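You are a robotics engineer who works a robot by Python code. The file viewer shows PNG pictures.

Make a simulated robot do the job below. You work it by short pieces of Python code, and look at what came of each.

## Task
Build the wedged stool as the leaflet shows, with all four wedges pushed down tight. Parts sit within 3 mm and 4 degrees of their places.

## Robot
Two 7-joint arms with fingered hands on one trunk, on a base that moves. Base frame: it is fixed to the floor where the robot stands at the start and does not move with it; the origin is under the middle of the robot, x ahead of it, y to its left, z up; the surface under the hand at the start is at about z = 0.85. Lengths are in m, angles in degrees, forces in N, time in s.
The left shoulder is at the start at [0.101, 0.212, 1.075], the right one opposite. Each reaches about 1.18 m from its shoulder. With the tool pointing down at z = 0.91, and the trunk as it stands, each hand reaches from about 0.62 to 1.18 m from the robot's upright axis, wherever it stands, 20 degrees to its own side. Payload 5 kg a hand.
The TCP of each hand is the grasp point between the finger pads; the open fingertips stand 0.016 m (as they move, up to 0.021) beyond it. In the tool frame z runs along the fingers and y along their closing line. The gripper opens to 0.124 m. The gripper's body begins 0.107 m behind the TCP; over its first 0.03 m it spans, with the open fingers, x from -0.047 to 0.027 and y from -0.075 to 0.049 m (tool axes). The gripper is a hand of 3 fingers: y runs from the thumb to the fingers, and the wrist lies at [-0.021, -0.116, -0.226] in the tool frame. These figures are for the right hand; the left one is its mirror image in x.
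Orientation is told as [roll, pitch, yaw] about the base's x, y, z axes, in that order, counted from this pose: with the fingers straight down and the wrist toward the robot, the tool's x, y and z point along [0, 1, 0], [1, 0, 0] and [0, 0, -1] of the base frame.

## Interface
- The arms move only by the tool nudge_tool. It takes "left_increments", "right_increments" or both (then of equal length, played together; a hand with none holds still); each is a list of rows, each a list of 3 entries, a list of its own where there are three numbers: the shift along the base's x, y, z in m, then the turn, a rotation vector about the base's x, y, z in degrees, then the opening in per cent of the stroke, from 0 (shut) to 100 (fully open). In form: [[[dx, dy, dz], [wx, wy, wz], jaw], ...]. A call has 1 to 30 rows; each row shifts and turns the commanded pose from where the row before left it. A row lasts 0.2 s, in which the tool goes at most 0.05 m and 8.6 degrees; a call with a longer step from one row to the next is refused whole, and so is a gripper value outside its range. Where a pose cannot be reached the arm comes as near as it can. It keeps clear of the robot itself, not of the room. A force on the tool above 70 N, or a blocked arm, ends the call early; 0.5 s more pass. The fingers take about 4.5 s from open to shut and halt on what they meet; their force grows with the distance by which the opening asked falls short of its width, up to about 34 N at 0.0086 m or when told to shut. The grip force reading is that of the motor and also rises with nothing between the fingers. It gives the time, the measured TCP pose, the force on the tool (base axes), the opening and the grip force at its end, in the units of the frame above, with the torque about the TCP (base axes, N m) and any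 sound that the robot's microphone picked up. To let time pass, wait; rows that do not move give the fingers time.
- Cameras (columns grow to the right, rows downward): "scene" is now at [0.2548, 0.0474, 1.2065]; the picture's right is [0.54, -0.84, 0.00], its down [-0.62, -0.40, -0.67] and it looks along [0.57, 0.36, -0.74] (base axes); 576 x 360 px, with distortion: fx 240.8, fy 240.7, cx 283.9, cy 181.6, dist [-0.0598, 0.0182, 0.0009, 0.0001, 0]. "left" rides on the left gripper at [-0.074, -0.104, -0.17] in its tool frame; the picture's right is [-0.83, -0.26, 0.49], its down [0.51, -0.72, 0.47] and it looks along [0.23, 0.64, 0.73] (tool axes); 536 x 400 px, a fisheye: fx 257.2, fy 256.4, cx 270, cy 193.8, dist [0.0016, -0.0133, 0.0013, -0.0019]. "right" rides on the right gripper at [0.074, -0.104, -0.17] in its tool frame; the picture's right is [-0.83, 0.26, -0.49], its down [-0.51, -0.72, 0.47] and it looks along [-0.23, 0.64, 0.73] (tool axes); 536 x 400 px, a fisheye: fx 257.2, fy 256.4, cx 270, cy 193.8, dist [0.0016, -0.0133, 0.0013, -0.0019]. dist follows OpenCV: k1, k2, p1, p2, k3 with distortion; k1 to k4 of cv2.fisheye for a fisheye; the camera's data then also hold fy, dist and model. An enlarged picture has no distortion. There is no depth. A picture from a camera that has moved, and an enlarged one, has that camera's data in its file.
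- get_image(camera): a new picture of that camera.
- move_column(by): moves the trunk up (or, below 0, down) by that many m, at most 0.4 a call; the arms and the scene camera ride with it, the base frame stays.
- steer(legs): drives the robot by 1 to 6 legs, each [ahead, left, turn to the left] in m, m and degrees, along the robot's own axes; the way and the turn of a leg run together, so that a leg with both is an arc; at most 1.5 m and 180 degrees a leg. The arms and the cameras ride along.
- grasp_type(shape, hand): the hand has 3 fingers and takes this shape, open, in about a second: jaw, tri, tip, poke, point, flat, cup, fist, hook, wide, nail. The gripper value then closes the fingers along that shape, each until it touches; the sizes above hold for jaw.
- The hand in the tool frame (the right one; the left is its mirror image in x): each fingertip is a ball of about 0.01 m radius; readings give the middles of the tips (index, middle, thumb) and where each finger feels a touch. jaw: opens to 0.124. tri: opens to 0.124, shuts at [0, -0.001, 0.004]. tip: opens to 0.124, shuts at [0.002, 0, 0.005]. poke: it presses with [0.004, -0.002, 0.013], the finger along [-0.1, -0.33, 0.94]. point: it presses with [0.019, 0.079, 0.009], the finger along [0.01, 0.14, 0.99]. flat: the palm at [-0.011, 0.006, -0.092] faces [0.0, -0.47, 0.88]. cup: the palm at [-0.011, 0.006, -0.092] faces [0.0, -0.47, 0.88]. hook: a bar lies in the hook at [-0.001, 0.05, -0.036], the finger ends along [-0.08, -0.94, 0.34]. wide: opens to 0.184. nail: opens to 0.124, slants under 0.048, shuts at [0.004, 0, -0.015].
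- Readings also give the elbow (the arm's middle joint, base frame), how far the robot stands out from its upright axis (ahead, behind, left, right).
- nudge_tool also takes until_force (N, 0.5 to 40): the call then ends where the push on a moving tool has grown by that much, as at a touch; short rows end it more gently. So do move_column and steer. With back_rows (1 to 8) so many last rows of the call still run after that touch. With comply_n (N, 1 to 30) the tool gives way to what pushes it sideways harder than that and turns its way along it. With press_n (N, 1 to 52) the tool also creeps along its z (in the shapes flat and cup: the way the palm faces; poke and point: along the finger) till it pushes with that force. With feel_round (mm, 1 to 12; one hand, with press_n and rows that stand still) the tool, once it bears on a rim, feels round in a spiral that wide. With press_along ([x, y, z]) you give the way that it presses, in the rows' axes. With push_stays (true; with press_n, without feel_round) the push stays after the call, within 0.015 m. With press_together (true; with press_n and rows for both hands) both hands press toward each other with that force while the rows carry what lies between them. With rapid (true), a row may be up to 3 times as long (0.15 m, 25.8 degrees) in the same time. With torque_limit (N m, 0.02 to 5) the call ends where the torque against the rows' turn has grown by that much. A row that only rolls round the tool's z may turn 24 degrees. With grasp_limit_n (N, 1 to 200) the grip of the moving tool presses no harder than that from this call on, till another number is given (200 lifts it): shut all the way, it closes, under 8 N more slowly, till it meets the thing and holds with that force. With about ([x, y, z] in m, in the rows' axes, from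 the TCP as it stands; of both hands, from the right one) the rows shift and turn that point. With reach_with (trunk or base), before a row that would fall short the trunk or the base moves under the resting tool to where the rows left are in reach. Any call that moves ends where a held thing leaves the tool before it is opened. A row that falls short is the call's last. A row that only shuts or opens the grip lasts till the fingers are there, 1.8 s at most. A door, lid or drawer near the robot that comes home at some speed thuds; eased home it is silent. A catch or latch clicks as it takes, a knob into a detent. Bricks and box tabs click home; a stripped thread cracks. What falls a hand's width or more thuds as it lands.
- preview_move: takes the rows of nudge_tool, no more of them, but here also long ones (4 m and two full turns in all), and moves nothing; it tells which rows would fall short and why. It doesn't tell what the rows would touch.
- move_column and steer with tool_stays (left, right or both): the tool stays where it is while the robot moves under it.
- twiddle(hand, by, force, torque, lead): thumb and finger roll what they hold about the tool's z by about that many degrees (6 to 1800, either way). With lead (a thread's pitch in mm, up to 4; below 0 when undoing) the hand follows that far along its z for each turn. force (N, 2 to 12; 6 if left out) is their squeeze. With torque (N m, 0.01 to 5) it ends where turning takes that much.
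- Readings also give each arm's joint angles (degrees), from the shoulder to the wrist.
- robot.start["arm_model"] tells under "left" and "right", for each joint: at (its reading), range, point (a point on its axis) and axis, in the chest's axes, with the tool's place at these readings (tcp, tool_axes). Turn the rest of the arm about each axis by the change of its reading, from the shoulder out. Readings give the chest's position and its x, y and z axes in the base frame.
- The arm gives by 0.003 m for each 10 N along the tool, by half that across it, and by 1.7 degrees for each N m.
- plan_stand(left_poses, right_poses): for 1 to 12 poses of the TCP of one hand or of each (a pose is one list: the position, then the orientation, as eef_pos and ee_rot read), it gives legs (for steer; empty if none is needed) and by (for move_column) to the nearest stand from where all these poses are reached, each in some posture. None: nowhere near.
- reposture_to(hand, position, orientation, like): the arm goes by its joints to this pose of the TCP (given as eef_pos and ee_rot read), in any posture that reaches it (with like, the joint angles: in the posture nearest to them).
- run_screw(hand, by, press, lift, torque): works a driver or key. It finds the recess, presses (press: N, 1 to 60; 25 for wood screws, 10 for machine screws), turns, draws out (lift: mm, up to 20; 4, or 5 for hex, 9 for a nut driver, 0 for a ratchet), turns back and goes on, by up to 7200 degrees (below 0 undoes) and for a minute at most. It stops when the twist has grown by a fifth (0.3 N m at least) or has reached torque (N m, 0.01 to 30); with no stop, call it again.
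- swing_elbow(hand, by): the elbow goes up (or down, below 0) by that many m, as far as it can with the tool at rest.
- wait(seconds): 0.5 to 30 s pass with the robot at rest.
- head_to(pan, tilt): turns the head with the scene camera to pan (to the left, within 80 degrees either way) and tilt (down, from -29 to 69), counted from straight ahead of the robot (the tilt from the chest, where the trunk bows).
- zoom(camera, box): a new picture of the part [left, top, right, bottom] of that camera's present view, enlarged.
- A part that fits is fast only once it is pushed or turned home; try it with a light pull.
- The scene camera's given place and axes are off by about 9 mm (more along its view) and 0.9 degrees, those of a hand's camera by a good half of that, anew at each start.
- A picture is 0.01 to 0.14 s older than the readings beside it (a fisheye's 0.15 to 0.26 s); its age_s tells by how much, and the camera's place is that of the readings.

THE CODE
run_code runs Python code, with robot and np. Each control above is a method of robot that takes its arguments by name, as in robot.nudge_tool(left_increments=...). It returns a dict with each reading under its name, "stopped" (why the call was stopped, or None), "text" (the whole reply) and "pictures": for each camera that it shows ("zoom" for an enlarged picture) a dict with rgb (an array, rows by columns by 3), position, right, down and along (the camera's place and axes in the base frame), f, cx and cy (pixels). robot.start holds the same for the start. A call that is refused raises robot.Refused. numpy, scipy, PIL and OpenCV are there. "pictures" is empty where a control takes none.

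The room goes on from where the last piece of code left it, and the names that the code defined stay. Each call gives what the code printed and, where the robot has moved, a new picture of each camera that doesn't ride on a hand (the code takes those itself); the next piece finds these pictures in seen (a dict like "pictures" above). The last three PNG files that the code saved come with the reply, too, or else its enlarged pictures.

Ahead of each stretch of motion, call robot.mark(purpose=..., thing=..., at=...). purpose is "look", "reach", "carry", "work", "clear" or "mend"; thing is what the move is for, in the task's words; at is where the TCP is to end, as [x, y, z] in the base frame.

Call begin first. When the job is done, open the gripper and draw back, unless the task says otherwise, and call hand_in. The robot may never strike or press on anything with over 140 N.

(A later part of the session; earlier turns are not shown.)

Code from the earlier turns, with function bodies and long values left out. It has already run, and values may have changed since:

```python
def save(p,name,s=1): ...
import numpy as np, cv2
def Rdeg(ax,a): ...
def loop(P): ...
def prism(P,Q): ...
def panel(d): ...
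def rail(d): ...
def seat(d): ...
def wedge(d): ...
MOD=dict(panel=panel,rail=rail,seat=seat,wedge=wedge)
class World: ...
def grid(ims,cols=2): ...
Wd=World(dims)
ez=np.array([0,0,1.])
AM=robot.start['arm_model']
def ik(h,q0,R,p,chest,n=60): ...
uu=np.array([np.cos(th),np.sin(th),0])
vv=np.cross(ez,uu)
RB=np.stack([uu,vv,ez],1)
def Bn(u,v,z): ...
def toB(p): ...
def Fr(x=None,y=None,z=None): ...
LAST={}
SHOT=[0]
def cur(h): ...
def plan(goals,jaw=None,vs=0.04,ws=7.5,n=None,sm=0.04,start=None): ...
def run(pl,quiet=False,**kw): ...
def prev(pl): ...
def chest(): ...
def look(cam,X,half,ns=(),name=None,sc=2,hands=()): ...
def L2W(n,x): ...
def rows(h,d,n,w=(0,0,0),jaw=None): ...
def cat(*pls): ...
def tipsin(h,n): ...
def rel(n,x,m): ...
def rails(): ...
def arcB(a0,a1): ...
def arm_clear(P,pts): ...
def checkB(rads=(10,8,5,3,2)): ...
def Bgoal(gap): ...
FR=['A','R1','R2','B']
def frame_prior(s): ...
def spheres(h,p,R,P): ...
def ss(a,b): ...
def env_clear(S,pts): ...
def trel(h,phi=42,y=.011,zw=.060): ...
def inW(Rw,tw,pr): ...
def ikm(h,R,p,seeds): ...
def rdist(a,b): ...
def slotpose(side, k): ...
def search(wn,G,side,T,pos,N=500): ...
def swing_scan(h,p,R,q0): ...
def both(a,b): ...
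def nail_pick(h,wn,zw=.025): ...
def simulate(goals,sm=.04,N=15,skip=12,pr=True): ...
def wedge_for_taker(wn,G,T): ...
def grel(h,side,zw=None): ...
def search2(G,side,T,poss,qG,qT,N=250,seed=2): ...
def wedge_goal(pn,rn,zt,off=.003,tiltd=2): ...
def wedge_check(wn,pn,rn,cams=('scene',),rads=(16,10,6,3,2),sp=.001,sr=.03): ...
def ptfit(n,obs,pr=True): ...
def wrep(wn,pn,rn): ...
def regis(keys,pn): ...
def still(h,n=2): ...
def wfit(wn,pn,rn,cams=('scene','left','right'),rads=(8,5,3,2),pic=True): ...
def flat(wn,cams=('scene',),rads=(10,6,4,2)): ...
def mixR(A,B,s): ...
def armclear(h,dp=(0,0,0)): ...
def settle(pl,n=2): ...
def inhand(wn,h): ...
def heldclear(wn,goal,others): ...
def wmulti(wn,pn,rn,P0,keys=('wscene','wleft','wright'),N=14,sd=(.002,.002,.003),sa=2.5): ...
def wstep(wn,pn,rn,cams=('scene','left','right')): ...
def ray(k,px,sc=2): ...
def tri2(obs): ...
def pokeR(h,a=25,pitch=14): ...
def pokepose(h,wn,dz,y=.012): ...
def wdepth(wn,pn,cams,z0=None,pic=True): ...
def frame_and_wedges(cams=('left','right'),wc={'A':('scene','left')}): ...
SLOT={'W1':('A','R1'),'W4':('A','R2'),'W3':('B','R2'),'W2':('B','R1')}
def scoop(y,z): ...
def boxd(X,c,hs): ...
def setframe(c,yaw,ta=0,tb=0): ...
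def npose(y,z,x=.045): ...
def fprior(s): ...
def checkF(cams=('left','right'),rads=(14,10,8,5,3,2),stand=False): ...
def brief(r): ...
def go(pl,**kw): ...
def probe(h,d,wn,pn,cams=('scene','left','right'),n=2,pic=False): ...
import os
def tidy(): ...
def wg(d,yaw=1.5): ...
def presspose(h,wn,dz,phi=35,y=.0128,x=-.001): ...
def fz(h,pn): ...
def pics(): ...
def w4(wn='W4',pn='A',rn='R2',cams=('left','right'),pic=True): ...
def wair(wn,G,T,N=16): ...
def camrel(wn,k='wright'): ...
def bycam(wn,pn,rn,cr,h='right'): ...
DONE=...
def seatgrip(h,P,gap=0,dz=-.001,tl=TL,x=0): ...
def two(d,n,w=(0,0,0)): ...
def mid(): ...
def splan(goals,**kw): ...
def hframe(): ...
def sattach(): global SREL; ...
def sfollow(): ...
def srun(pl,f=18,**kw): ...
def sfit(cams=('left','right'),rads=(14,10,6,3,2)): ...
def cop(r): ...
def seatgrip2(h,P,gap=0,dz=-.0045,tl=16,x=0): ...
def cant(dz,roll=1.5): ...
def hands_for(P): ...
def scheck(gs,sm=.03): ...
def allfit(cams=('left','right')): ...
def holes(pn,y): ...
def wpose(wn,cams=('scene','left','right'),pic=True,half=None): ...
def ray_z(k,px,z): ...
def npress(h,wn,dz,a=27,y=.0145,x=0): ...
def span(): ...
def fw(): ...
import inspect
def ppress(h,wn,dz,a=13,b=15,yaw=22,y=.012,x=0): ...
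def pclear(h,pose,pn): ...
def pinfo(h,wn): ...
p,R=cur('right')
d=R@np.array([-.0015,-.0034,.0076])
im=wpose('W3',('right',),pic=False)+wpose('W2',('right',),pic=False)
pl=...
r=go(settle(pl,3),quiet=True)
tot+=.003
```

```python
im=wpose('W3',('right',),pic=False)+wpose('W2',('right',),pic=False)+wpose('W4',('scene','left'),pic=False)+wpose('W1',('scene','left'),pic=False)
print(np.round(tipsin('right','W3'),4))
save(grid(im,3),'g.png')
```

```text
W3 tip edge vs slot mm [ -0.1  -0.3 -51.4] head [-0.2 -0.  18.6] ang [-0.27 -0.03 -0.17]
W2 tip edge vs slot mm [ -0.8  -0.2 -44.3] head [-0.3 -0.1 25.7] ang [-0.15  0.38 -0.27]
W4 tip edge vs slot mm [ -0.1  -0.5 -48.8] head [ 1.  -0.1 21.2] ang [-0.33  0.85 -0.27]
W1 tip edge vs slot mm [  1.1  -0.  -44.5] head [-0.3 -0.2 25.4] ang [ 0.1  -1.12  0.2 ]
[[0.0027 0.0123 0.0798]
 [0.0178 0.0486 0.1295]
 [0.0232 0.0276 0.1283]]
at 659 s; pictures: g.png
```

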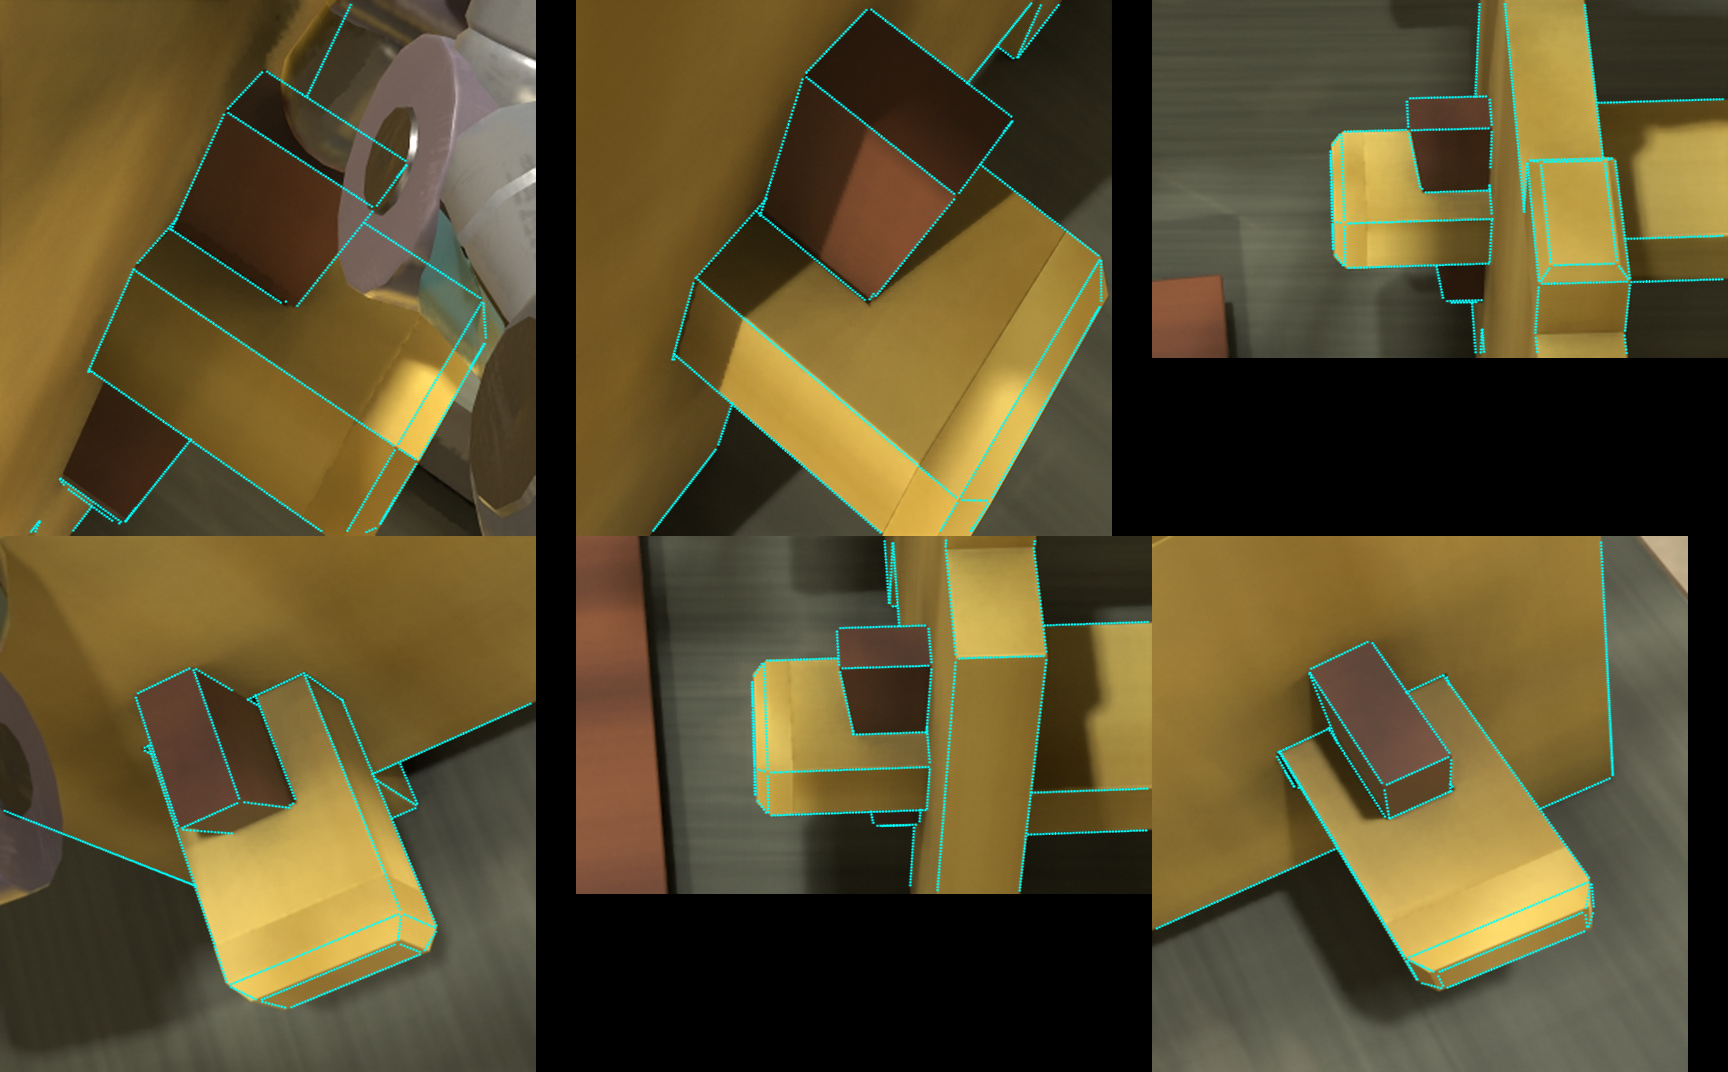

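```python
P=ppress('right','W2',.002,b=17,a=14,y=.012)
p,R=cur('right')
pl=plan({'right':[(p+ez*.016-uu*.012-vv*.004,R),(P[0]+ez*.01+uu*.012-vv*.003,P[1]),P]},vs=.025);prev(pl)
robot.mark(purpose='reach',thing='wedge',at=P[0].tolist())
r=run(settle(pl,2));pinfo('right','W2')
SHOT[0]+=1
look('right',L2W('W2',[0,.01,.065]),36,name='dright');regis(['dright'],'B');tidy()
im=[look('right',L2W('W2',[0,.01,.065]),36,FR+DONE,sc=1,hands=('right',)),look('right',L2W('W2',[0,.01,.065]),36,(),sc=1)]
save(grid(im,2),'g.png')
```

```text
6 rows: every row is in reach
right fingertips at the last pose, as now bent (base frame): [[0.586, -0.03, 0.996], [0.581, -0.07, 1.045], [0.57, -0.05, 1.044]]
right uvz [ 0.566  -0.1605  0.9983] rot [13.8, -21.9, 31.4] F [-0.3 -0.6 -0.3] M [-0.03  0.01 -0.01] gap 0.0 gf 0.1 q [75.5, 87.7, -95.5, 131.0, 7.6, -16.2, 81.8] elb [ 0.12 -0.57  1.33]
   | left_mean force: [-0.91, 1.65, 2.74]
   | left_touch: [[-0.0018, 0.0056, -0.0093], -, [-0.0023, -0.0119, -0.0127]]
   | right_mean force: [-0.43, 0.05, -0.25]
   | right joints allow a turn about the tool's z of: [130.0, -10.0]
tip in W2 [-0.0006  0.0108  0.0824] tool [0.0055, 0.0012, 0.0045] F [-0.4  0.2 -0.3] gf 0.1 []
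at 661 s; pictures: scene, g.png
```

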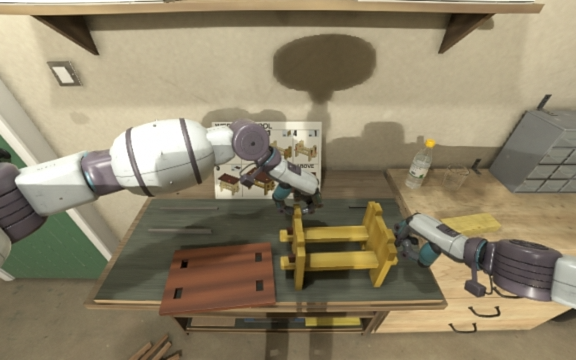

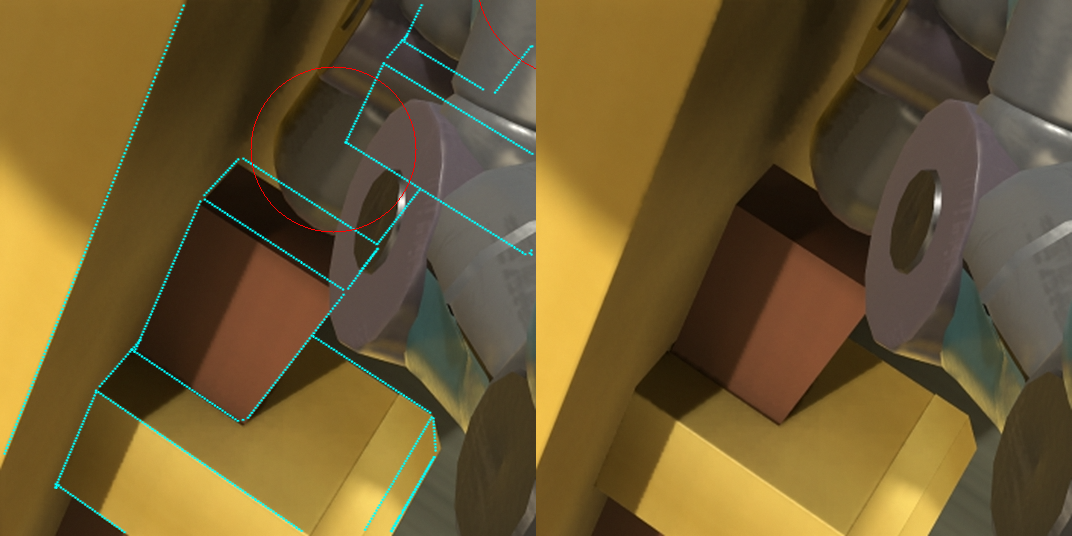

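```python
robot.mark(purpose='work',thing='wedge',at=(cur('right')[0]-ez*.016).tolist())
def depth(wn): return (.088-rel(wn,[0,0,0],SLOT[wn][0])[2])*1000
def pstep(h,wn,d,cams):
    r=go(settle(rows(h,d,2),3),quiet=True);im=wpose(wn,cams);pinfo(h,wn);return r[h+'_mean force'][2]
tot=0
for d in (.0085,.004):
    F=pstep('right','W2',-ez*d,('right',));tot+=d
    if F>26 or depth('W2')>47.5: break
brief(LAST)
```

```text
W2 tip edge vs slot mm [ -0.2   0.  -46.2] head [-0.9 -0.2 23.8] ang [ 0.16 -0.53 -1.01]
tip in W2 [0.0001 0.0095 0.0771] tool [0.0055, 0.0012, 0.0045] F [-0.4  0.4  5.9] gf 0.1 ['right_touch: [[0.0027, -0.0018, 0.0114], -, -]']
W2 tip edge vs slot mm [  0.1  -0.2 -50.5] head [-0.5  0.1 19.5] ang [-0.3  -0.48 -0.09]
tip in W2 [-0.0005  0.0103  0.0759] tool [0.0055, 0.0012, 0.0045] F [0.2 0.6 4.3] gf 0.1 ['right_touch: [[0.0034, -0.0019, 0.0109], -, -]']
[0.6533 0.0846 1.0362] [0.7 1.3 3.7] [ 0.5662 -0.1601  0.9856] [0.2 0.6 4.3] [] None
at 663 s; pictures: scene, g.png
```

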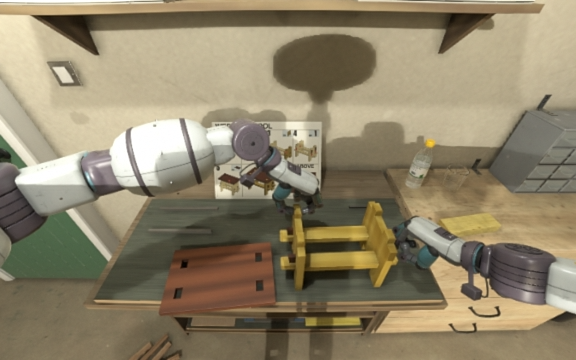

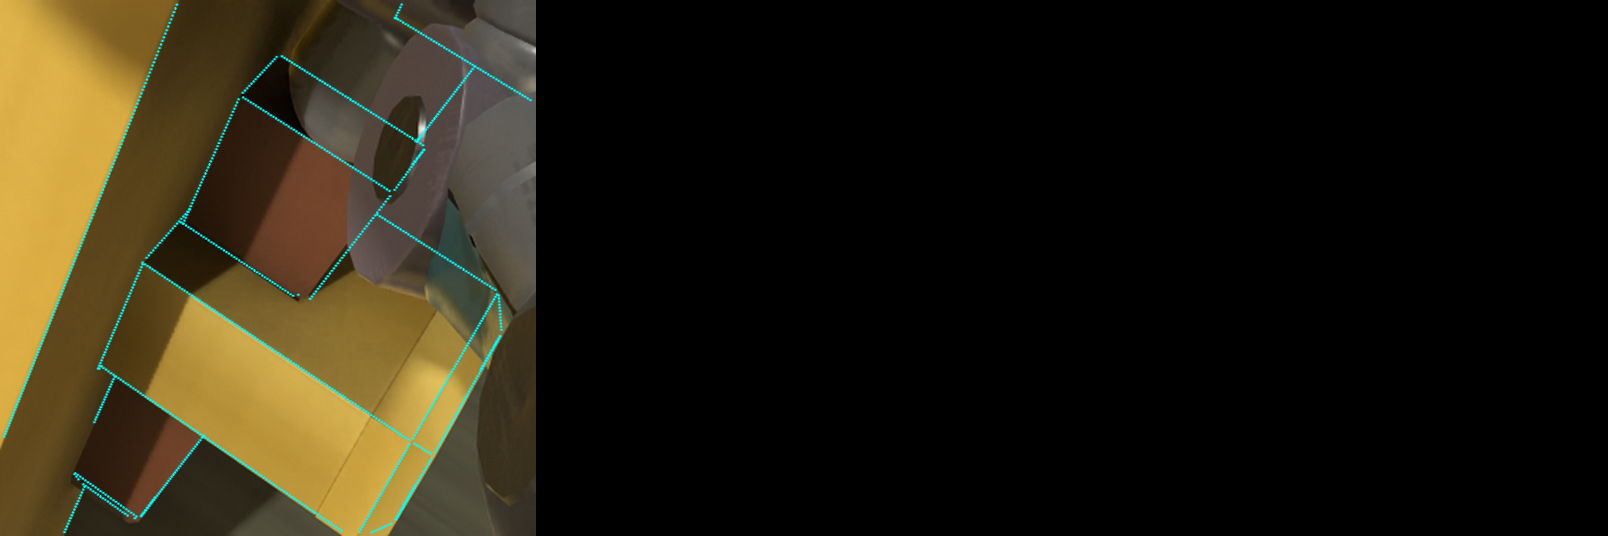

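```python
fw();wpose('W3',('right',),pic=False)
p=robot.get_image(camera='right')['pictures']['right'];save(cv2.resize(p['rgb'],None,fx=2,fy=2,interpolation=cv2.INTER_CUBIC),'g.png')
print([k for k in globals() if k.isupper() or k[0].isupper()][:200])
```

```text
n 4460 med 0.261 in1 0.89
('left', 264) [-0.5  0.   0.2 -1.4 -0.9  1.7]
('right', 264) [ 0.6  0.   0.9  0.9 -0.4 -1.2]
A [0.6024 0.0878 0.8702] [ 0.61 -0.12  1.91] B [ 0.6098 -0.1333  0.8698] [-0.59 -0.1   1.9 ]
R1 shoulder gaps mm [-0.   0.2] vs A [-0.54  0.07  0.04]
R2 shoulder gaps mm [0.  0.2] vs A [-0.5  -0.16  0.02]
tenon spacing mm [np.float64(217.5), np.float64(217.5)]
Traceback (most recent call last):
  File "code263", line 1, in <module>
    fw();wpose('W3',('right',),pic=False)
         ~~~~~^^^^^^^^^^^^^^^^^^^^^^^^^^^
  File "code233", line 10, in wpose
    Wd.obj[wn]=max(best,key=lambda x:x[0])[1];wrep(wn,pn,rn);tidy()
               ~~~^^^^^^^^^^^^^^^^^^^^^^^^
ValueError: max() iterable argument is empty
at 663 s; pictures: dright.png
```

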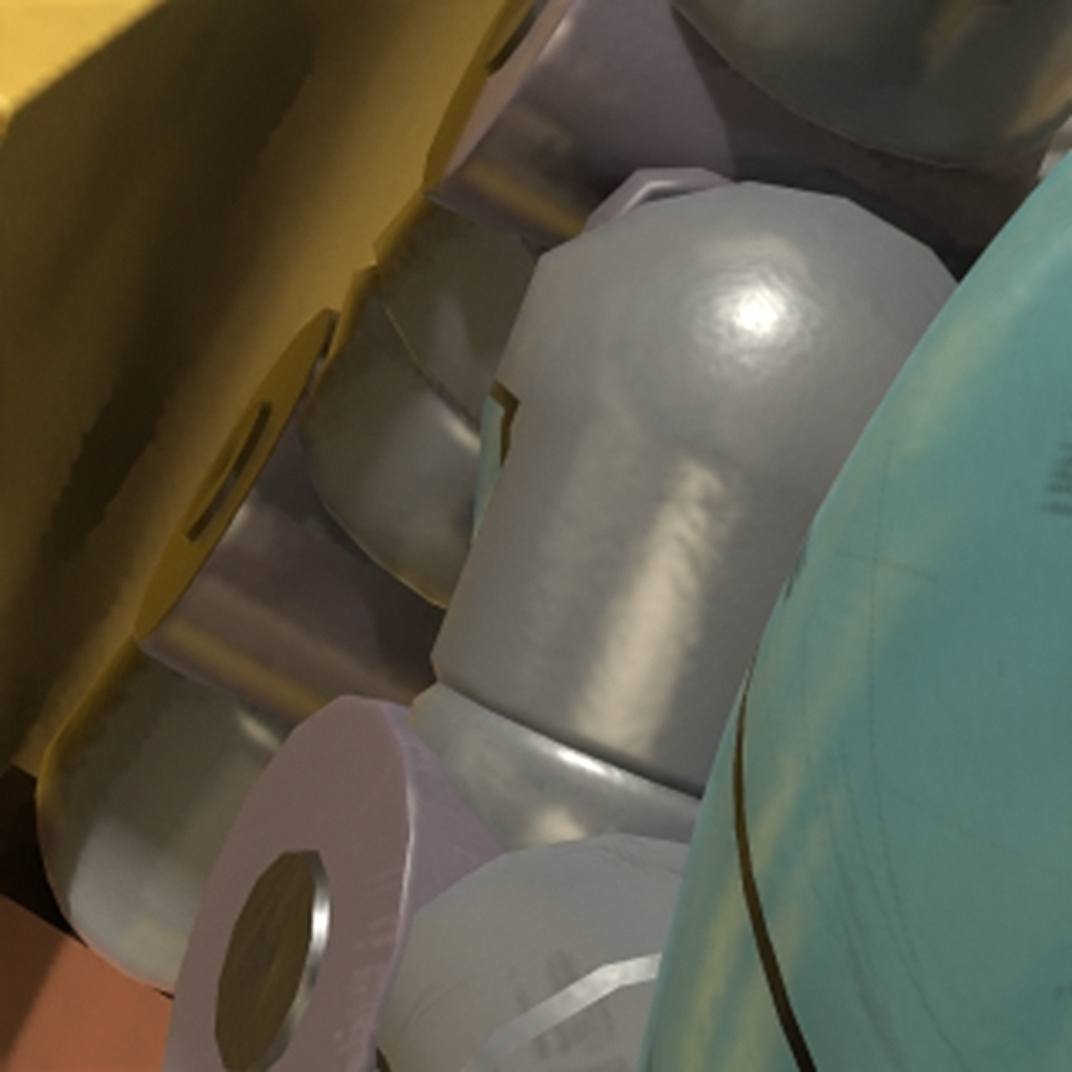

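```python
def setw(wn,d):
    pn,rn=SLOT[wn];Wd.obj[wn]=(Wd.obj[pn][0].copy(),L2W(pn,[rel(rn,[0,.126*(1 if pn=='A' else -1),0],pn)[0],.009,.088-d/1000]))
setw('W3',51.4);tidy()
p=robot.get_image(camera='right')['pictures']['right'];save(cv2.resize(p['rgb'],None,fx=2,fy=2,interpolation=cv2.INTER_CUBIC),'g.png')
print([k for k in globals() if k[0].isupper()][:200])
```

```text
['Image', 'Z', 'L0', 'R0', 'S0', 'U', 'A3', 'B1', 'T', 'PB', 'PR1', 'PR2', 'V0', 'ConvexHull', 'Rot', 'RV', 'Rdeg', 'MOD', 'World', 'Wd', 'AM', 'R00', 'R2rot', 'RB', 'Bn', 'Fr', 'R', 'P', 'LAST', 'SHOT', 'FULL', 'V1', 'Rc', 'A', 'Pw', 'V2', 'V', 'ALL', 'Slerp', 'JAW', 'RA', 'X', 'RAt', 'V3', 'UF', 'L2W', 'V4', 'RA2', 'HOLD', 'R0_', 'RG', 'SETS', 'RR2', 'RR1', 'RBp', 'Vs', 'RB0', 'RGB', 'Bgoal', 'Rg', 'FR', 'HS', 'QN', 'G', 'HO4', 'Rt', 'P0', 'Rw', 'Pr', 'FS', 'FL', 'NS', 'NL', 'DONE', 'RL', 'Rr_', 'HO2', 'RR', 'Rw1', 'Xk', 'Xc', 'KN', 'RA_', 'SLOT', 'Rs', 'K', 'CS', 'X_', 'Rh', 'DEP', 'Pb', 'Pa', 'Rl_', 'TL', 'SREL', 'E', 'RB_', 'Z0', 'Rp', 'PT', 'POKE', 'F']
at 663 s; pictures: g.png
```

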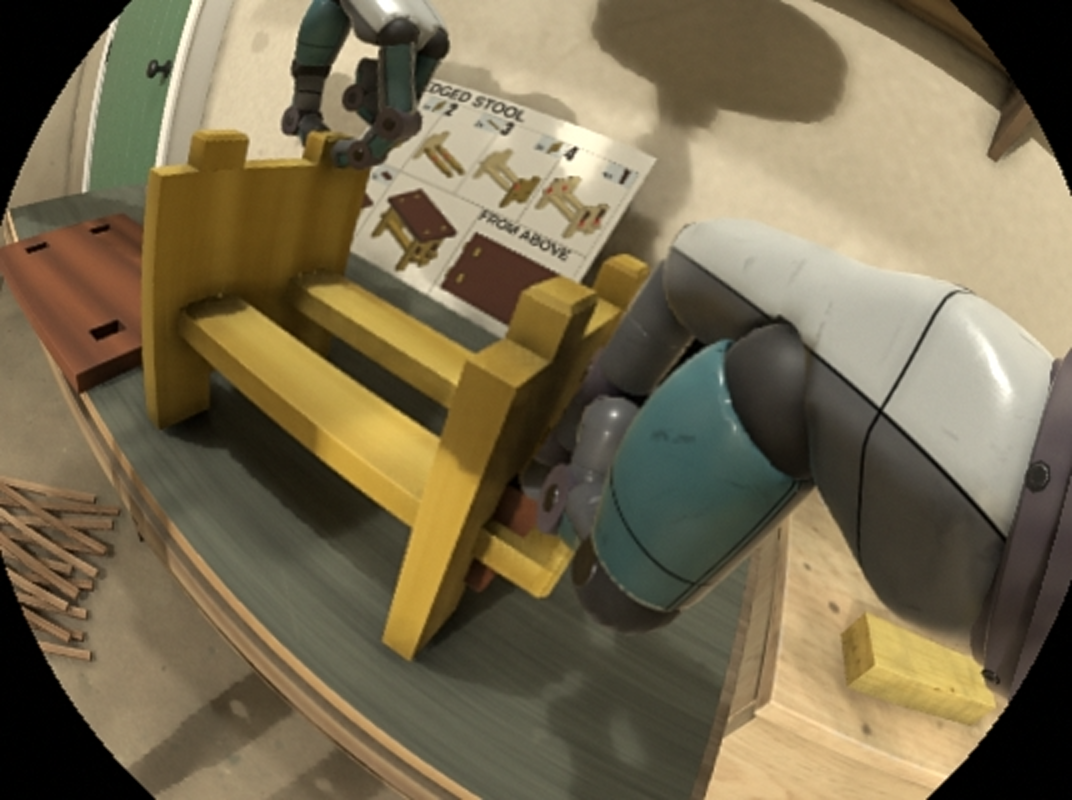

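```python
ims=[]
for box in ([180,90,232,142],[262,78,312,128]):
    acc=[robot.zoom(camera='right',box=box)['pictures']['zoom']['rgb'].astype(float) for i in range(3)]
    ims.append(cv2.resize(np.mean(acc,0).astype(np.uint8),None,fx=1.7,fy=1.7,interpolation=cv2.INTER_CUBIC))
save(grid(ims,2),'g.png')
```

```text
at 663 s; pictures: g.png
```

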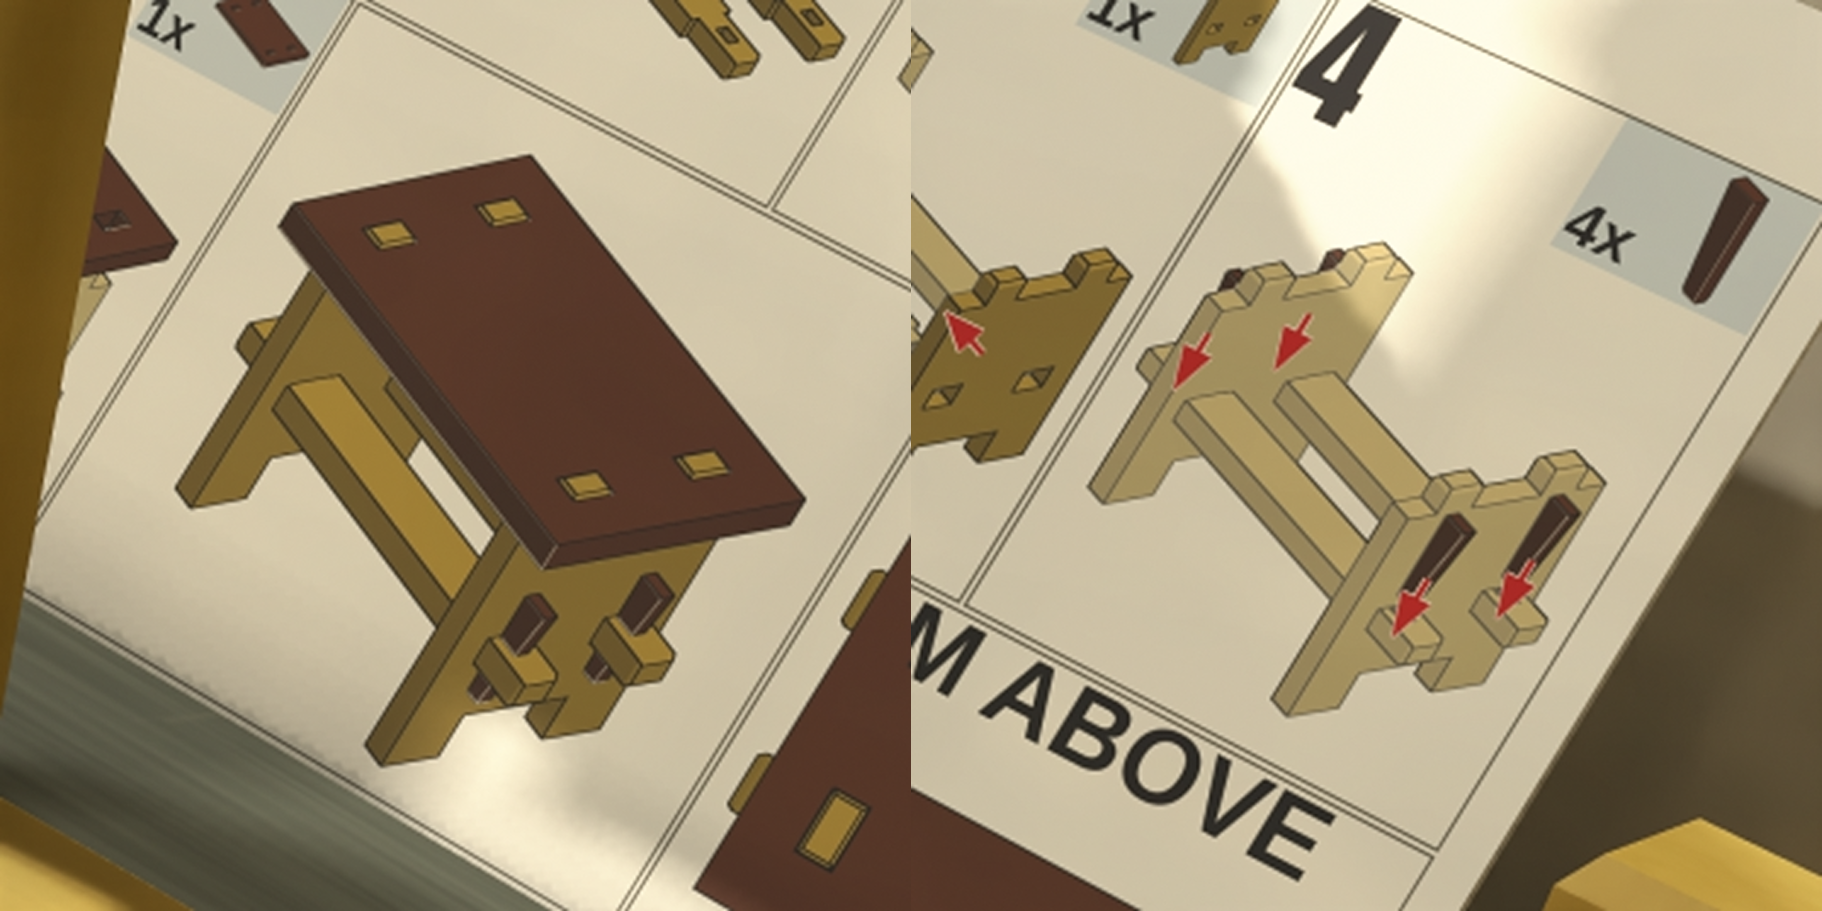

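```python
def egrip(h,P,style,y=0,yaw=0,x=-.03,pitch=0):
    R0,t0=P
    R=R0@Rdeg([0,1,0],-pitch)@Rdeg([0,0,1],yaw)@Fr(y=np.array([0,0,1. if style=='pro' else -1.]),z=np.array([1.,0,0]))
    return t0+R0@[x,y,0]-R@[0,0,.0045],R
def margin(h,q): rg=np.array(AM[h]['range']);return np.minimum(q-rg[:,0],rg[:,1]-q).min()
rng=np.random.default_rng(0)
Ppick=(RB@Rdeg(ez,2),Bn(.505,.30,.879));Pput=(RB@Rdeg(ez,2),Bn(.606,-.022,1.08))
import time;t0=time.time()
for h in ('left','right'):
  for style in ('sup','pro'):
    for du,dz in ((0,0),(-.2,0),(-.2,-.25)):
        Rc,pc=chest();ch=(Rc,pc+uu*du+ez*dz);rg=np.array(AM[h]['range']);sol=[]
        for k in range(8):
            q0=LAST[h+'_joint angles'] if k==0 else rg.mean(1)+(rng.random(7)-.5)*(rg[:,1]-rg[:,0])*.8
            p,R=egrip(h,Ppick,style);q,e,P_=ik(h,q0,R,p,ch,30)
            if e<2e-3:
                p,R=egrip(h,Pput,style);q2,e2,P2=ik(h,q,R,p,ch,15)
                if e2<2e-3: sol.append((np.abs(q-LAST[h+'_joint angles']).max(),np.round(q).astype(int).tolist(),np.round(q2).astype(int).tolist(),np.round(toB(P_[3]),2),np.round(toB(P2[3]),2)))
        print(h,style,du,dz)
        for s in sorted(sol,key=lambda s:s[0])[:2]: print('    ',*s[1:])
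print(time.time()-t0,LAST['left_joint angles'],LAST['right_joint angles'])
```

```text
left sup 0 0
     [63, 50, -119, 136, -23, -92, -69] [87, 6, -102, 123, 22, -112, -68] [0.32 0.68 1.14] [0.53 0.35 1.23]
     [-21, 18, -20, 136, -25, -54, -144] [14, -14, -51, 123, -45, -93, -149] [-0.15  0.47  0.96] [0.12 0.19 0.91]
left sup -0.2 0
     [76, 47, -113, 119, -5, -73, -71] [88, 11, -96, 102, 23, -90, -83] [0.18 0.66 1.2 ] [0.33 0.39 1.25]
     [65, 49, -100, 119, -7, -72, -80] [80, 11, -87, 102, 16, -93, -91] [0.14 0.67 1.15] [0.31 0.39 1.19]
left sup -0.2 -0.25
     [101, 53, -108, 138, 22, -81, -81] [114, 11, -93, 105, 49, -92, -84] [0.18 0.7  1.1 ] [0.33 0.39 1.22]
     [44, 43, -44, 138, 11, -93, -120] [83, 4, -60, 105, 18, -112, -114] [0.09 0.64 0.82] [0.33 0.33 0.97]
left pro 0 0
     [-21, -10, 6, 104, -12, 57, 8] [-11, -21, -29, 109, 0, 35, -36] [-0.16  0.25  0.94] [-0.07  0.14  0.94]
     [-21, -10, 7, 104, -12, 57, 8] [-11, -21, -29, 109, 0, 35, -36] [-0.15  0.25  0.95] [-0.07  0.14  0.94]
left pro -0.2 0
     [1, -5, 3, 89, -5, 48, 1] [15, -21, -20, 89, 13, 33, -41] [-0.18  0.29  0.89] [-0.07  0.15  0.92]
     [1, -10, 9, 89, -15, 49, 8] [15, -21, -20, 89, 13, 33, -41] [-0.18  0.25  0.89] [-0.07  0.15  0.92]
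left pro -0.2 -0.25
     [8, 29, -24, 122, 75, 40, -66] [35, -10, -37, 107, 91, 35, -113] [-0.12  0.55  0.68] [0.08 0.23 0.7 ]
     [3, -21, 11, 122, 123, -26, -134] [29, -19, -29, 107, 83, 23, -111] [-0.16  0.17  0.66] [0.03 0.16 0.7 ]
right sup 0 0
right sup -0.2 0
     [87, 0, -123, 97, 18, -84, -58] [109, 43, -122, 122, 21, -66, -76] [ 0.33 -0.06  1.22] [ 0.24 -0.39  1.39]
     [72, 7, -106, 97, 5, -87, -75] [90, 48, -99, 122, 20, -71, -91] [ 0.28 -0.11  1.12] [ 0.21 -0.42  1.29]
right sup -0.2 -0.25
     [27, -18, -44, 114, 145, 93, 27] [51, -21, 1, 125, 160, 110, -14] [0.02 0.08 0.69] [0.19 0.08 0.79]
     [115, 0, -117, 114, 43, -85, -56] [134, 46, -116, 125, 52, -66, -91] [ 0.34 -0.06  1.21] [ 0.18 -0.41  1.29]
right pro 0 0
     [30, 11, -93, 86, -108, -96, 104] [40, 54, -82, 126, -94, -85, 110] [ 0.22 -0.15  0.91] [ 0.22 -0.46  1.09]
     [29, 11, -92, 86, -109, -95, 104] [39, 54, -81, 126, -95, -84, 110] [ 0.21 -0.15  0.91] [ 0.22 -0.46  1.09]
right pro -0.2 0
     [41, 7, -86, 70, -98, -88, 118] [51, 45, -76, 104, -85, -74, 121] [ 0.11 -0.11  0.95] [ 0.11 -0.4   1.09]
     [36, 6, -78, 70, -106, -83, 119] [43, 43, -66, 104, -89, -67, 121] [ 0.08 -0.11  0.93] [ 0.08 -0.39  1.05]
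right pro -0.2 -0.25
     [55, 14, -86, 103, -83, -84, 91] [66, 51, -69, 123, -60, -67, 101] [ 0.2  -0.17  0.77] [ 0.14 -0.44  0.94]
     [5, -21, -29, 103, 15, 27, -47] [26, -10, 1, 123, 28, -13, -35] [-0.15  0.09  0.67] [ 0.02 -0.01  0.66]
0.9015781879425049 [86.8, 37.6, -83.6, 104.8, 93.0, -55.5, -25.2] [73.8, 86.9, -95.3, 130.1, 2.8, -15.9, 85.7]
at 663 s; pictures: none, as the robot has not moved
```

```python
pl_,Rl=cur('left');pr_,Rr=cur('right')
PL=ppress('left','W1',.003,b=17,a=14,yaw=30,y=.012)
gl=(Bn(.60,.155,1.12),mixR(Rl,PL[1],.5))
gr=(pr_+ez*.13-vv*.04,Rr)
robot.mark(purpose='clear',thing='panel and wedge',at=gl[0].tolist())
r=run({**rows('left',[0,0,0],3,jaw=26),**rows('right',ez*.012-vv*.004,3)},quiet=True);print(r['stopped'],r['left_finger_gap'],r['left_gripper_force'],np.round(tipsin('left','A'),4))
if r['left_finger_gap']<.024:
    r=run(rows('left',[0,0,0],1,jaw=26),quiet=True);print(r['stopped'],r['left_finger_gap'],r['left_gripper_force'],np.round(tipsin('left','A'),4))
goals={'left':[(pl_+ez*.04,Rl),gl],'right':[gr]}
simulate(goals)
```

```text
None 0.0334 0.1 [[ 0.0445 -0.0282  0.1819]
 [ 0.061   0.0027  0.2246]
 [ 0.0436  0.0248  0.1829]]
Traceback (most recent call last):
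  File "code269", line 10, in <module>
    simulate(goals)
    ~~~~~~~~^^^^^^^
  File "code73", line 5, in simulate
    D={h:dense(cur(h),goals.get(h,[cur(h)]),.04,7.5,sm) for h in ('left','right')};q={h:LAST[h+'_joint angles'] for h in D};fp=pts_of(FR)[::2];rep=[]
                                                                                                                               ~~~~~~^^^^
  File "code14", line 20, in pts_of
    E=Wd.model(n)[0];R,t=Wd.obj[n];o+=[(E[:,0]*a+E[:,1]*(1-a))@R.T+t for a in (0,.25,.5,.75)]
      ~~~~~~~~^^^
TypeError: 'list' object is not callable
at 665 s; pictures: scene
```

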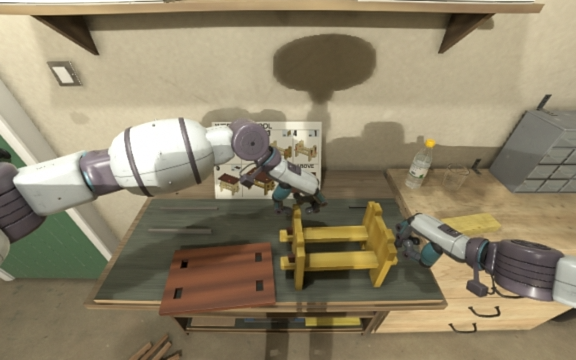

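```python
import linecache,ast
found=[]
for k,v in list(linecache.cache.items()):
    if k.startswith('code') and len(v)>2:
        src=''.join(v[2])
        if 'def box(' in src and 'linecache' not in src:
            for node in ast.parse(src).body:
                if isinstance(node,ast.FunctionDef) and node.name=='box': found.append((k,ast.get_source_segment(src,node)))
for f_ in found: print(*f_)
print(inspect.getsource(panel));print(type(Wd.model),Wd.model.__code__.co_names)
```

```text
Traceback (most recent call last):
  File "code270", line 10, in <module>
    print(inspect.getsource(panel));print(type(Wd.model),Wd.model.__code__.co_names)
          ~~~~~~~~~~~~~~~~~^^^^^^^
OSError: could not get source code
at 665 s; pictures: none, as the robot has not moved
```

```python
print(type(Wd.model),Wd.__dict__.keys())
import dis
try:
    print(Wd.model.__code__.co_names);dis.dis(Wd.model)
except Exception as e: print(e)
print(MOD.keys() if isinstance(MOD,dict) else MOD)
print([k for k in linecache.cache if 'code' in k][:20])
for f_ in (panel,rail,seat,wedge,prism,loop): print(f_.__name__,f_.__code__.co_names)
```

```text
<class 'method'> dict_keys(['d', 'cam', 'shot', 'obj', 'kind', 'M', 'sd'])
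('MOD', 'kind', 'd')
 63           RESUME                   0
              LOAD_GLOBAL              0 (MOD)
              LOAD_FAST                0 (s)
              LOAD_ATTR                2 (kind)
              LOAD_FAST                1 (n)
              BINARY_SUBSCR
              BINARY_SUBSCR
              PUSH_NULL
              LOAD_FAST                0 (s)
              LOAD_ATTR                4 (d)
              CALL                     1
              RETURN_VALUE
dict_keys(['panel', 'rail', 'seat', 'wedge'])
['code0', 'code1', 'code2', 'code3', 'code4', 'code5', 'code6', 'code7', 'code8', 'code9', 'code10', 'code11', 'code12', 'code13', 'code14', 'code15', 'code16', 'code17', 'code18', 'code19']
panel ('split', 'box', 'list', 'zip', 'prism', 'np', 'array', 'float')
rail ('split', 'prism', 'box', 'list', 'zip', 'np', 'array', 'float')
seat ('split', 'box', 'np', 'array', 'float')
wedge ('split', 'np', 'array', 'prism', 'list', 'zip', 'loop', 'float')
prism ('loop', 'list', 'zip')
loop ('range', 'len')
at 665 s; pictures: none, as the robot has not moved
```

```python
print(panel.__code__.co_filename,panel.__code__.co_firstlineno,prism.__code__.co_filename)
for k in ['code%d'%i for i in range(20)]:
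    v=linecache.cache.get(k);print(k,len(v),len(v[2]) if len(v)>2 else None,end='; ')
dis.dis(seat);dis.dis(prism)
import gc
print([o for o in gc.get_objects() if inspect.isfunction(o) and o.__name__=='box'])
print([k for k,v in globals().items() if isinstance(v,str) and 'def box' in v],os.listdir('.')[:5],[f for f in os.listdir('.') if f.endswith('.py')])
```

```text
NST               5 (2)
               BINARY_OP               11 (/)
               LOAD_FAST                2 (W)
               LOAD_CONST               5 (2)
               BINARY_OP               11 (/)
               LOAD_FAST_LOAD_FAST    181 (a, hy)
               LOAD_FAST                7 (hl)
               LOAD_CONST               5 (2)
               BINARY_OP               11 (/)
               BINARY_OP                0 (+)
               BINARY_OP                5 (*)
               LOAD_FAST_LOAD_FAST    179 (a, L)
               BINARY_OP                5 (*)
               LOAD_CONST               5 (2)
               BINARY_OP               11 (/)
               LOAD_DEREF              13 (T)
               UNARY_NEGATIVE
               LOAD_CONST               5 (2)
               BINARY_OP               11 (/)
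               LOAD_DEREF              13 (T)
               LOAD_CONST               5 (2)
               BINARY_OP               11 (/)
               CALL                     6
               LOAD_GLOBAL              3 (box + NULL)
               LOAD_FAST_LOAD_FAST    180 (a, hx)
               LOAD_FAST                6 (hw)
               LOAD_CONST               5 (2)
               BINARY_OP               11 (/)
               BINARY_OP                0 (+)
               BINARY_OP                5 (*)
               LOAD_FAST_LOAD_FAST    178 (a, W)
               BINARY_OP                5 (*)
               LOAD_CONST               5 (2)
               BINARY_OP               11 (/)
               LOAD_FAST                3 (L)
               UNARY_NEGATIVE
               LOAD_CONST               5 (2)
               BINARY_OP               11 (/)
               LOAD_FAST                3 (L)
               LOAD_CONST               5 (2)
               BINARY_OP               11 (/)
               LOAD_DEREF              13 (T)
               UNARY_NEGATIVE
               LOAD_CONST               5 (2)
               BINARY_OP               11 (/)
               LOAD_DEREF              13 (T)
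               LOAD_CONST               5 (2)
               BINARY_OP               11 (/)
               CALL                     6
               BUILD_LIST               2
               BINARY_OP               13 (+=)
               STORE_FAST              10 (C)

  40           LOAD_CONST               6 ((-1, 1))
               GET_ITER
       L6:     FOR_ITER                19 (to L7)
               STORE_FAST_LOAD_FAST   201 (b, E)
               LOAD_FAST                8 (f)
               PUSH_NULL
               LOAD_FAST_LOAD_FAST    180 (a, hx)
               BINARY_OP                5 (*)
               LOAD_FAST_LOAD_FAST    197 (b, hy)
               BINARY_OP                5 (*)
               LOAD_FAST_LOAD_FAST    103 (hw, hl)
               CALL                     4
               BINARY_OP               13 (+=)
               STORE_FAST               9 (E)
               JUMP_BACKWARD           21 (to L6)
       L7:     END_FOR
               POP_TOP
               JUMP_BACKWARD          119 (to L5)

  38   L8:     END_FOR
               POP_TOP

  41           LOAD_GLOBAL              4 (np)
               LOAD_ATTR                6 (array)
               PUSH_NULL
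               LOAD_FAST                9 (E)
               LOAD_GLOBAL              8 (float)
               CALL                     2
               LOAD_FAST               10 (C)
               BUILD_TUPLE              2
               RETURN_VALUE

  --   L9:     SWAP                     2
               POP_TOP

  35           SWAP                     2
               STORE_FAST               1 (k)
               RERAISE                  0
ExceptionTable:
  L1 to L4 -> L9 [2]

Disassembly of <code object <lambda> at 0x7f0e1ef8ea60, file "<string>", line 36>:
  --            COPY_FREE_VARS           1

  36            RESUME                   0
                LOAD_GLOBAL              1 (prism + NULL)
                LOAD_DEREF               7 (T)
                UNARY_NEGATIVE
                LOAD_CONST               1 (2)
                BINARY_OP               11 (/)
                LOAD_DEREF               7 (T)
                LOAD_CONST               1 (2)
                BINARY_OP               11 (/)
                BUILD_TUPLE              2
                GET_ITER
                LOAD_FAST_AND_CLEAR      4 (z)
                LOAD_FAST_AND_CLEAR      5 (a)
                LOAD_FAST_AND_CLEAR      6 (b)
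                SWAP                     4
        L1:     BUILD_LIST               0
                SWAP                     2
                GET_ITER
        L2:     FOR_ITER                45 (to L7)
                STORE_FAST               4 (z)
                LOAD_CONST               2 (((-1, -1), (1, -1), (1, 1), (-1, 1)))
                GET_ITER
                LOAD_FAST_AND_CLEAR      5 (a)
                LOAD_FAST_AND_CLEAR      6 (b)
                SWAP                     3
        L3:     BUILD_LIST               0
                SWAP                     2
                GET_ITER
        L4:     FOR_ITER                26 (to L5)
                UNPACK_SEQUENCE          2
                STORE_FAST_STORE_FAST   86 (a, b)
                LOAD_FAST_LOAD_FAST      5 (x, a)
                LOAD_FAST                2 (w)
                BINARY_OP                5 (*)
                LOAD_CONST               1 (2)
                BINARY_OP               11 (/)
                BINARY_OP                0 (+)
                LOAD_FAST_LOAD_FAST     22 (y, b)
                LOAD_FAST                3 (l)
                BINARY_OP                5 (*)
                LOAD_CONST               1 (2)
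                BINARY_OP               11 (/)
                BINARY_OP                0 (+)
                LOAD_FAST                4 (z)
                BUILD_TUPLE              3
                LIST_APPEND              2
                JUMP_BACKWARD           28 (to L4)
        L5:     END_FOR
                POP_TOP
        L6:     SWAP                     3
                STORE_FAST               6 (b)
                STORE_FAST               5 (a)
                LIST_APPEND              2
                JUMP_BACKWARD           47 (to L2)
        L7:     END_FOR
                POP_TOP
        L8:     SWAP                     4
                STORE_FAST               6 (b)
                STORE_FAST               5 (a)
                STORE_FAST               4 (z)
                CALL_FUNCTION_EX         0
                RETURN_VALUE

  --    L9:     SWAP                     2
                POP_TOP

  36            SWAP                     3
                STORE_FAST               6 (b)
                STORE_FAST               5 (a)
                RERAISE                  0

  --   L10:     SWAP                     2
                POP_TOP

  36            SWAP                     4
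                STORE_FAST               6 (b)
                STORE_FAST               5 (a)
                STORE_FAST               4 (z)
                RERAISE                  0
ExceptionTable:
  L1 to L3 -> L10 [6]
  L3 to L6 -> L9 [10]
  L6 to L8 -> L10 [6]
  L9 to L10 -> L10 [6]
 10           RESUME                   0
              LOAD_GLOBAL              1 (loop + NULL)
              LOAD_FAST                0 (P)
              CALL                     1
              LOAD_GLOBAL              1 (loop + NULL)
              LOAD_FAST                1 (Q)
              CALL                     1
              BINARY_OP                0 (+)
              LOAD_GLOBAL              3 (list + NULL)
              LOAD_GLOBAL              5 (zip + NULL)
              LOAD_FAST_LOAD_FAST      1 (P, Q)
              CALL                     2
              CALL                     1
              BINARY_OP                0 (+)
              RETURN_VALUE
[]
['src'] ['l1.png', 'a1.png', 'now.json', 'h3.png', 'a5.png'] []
at 665 s; pictures: none, as the robot has not moved
```

```python
def cdis(f_): print(f_.__name__,':',' '.join((i.opname[:6]+':'+i.argrepr[:40]) if i.argrepr else i.opname[:10]+(str(i.arg) if i.arg is not None else '') for i in dis.get_instructions(f_)))
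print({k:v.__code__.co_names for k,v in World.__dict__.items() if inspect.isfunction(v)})
cdis(wedge)
d_=Wd.model('W1')[1];print(d_)
```

```text
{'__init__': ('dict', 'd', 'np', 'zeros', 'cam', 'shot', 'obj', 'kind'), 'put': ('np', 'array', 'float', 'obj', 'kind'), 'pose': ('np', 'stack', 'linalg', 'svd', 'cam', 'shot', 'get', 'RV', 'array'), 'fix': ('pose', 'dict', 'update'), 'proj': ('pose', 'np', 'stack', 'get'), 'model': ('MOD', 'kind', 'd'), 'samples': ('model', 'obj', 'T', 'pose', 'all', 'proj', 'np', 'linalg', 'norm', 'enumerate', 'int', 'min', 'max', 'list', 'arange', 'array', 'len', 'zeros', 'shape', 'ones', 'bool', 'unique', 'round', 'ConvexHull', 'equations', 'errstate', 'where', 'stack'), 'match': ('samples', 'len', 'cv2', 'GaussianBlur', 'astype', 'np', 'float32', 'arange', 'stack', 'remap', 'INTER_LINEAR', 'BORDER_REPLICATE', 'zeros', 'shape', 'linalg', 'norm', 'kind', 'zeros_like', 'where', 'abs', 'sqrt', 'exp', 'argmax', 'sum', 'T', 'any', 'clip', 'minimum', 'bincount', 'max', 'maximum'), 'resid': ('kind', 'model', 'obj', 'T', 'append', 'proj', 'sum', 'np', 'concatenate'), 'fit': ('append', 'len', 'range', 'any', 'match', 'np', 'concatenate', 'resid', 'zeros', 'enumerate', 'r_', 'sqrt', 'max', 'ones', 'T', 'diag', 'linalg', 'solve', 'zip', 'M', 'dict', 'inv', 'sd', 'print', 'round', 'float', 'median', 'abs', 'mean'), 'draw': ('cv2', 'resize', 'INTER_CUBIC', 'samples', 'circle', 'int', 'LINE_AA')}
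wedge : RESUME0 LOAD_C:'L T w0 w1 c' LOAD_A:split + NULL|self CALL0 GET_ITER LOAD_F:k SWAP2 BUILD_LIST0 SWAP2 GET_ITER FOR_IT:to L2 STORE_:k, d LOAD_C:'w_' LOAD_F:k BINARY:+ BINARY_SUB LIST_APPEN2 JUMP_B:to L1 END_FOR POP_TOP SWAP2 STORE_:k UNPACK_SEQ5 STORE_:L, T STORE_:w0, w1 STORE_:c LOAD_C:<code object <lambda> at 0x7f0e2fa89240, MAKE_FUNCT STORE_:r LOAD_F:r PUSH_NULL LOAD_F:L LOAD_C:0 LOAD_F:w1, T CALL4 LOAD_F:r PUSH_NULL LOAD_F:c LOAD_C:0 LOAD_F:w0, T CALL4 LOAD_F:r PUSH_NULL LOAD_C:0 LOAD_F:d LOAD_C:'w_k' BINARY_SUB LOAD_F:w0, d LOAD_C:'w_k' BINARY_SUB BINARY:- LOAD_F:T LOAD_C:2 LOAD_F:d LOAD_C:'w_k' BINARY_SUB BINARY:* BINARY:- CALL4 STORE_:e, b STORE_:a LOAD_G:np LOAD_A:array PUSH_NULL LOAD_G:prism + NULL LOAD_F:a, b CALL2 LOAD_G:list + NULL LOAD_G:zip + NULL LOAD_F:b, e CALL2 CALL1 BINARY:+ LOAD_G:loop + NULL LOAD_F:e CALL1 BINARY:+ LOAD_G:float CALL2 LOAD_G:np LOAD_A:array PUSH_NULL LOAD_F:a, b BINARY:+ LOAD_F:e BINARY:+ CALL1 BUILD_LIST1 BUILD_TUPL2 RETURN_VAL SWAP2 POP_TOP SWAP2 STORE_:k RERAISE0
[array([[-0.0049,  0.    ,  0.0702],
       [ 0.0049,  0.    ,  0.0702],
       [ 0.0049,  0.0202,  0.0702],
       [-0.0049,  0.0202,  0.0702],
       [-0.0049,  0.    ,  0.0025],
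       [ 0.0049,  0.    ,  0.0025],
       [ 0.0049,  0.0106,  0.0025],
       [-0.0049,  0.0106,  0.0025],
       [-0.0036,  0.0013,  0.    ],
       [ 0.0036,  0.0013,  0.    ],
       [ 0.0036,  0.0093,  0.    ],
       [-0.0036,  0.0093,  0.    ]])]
at 665 s; pictures: none, as the robot has not moved
```

```python
def box(x0,x1,y0,y1,z0,z1): return np.array([[x,y,z] for x in (x0,x1) for y in (y0,y1) for z in (z0,z1)],float)
simulate(goals);pl=plan(goals,vs=.03);prev(pl)
fw()
```

```text
L err 0.000 fingers 0.000 arm 0.056 table 0.246 leaflet 0.294 | R err 0.000 fingers 0.005 arm 0.045 table 0.196 leaflet 0.364 | hands 0.185 {'left': [85, 57, -78, 128, 70, -44, 18], 'right': [79, 96, -83, 134, 62, -18, 36]}
8 rows: every row is in reach
left fingertips at the last pose, as now bent (base frame): [[0.568, 0.261, 1.14], [0.553, 0.303, 1.174], [0.531, 0.299, 1.129]]
right fingertips at the last pose, as now bent (base frame): [[0.595, -0.067, 1.113], [0.59, -0.108, 1.162], [0.578, -0.089, 1.16]]
n 4561 med 0.251 in1 0.879
('left', 266) [-1.  -0.2 -0.9 -1.6 -0.1  0.3]
('right', 266) [ 0.8  0.6 -1.2 -0.9  2.3 -0.6]
A [0.6024 0.0877 0.8702] [ 0.13 -0.13  1.99] B [ 0.6098 -0.1332  0.87  ] [-0.81 -0.12  1.83]
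R1 shoulder gaps mm [-0.   0.2] vs A [-0.13  0.02 -0.09]
R2 shoulder gaps mm [0.  0.4] vs A [-0.13 -0.18 -0.07]
tenon spacing mm [np.float64(218.0), np.float64(218.2)]
at 665 s; pictures: scene, 3979_zoom.png, 3980_zoom.png, 3981_zoom.png
```

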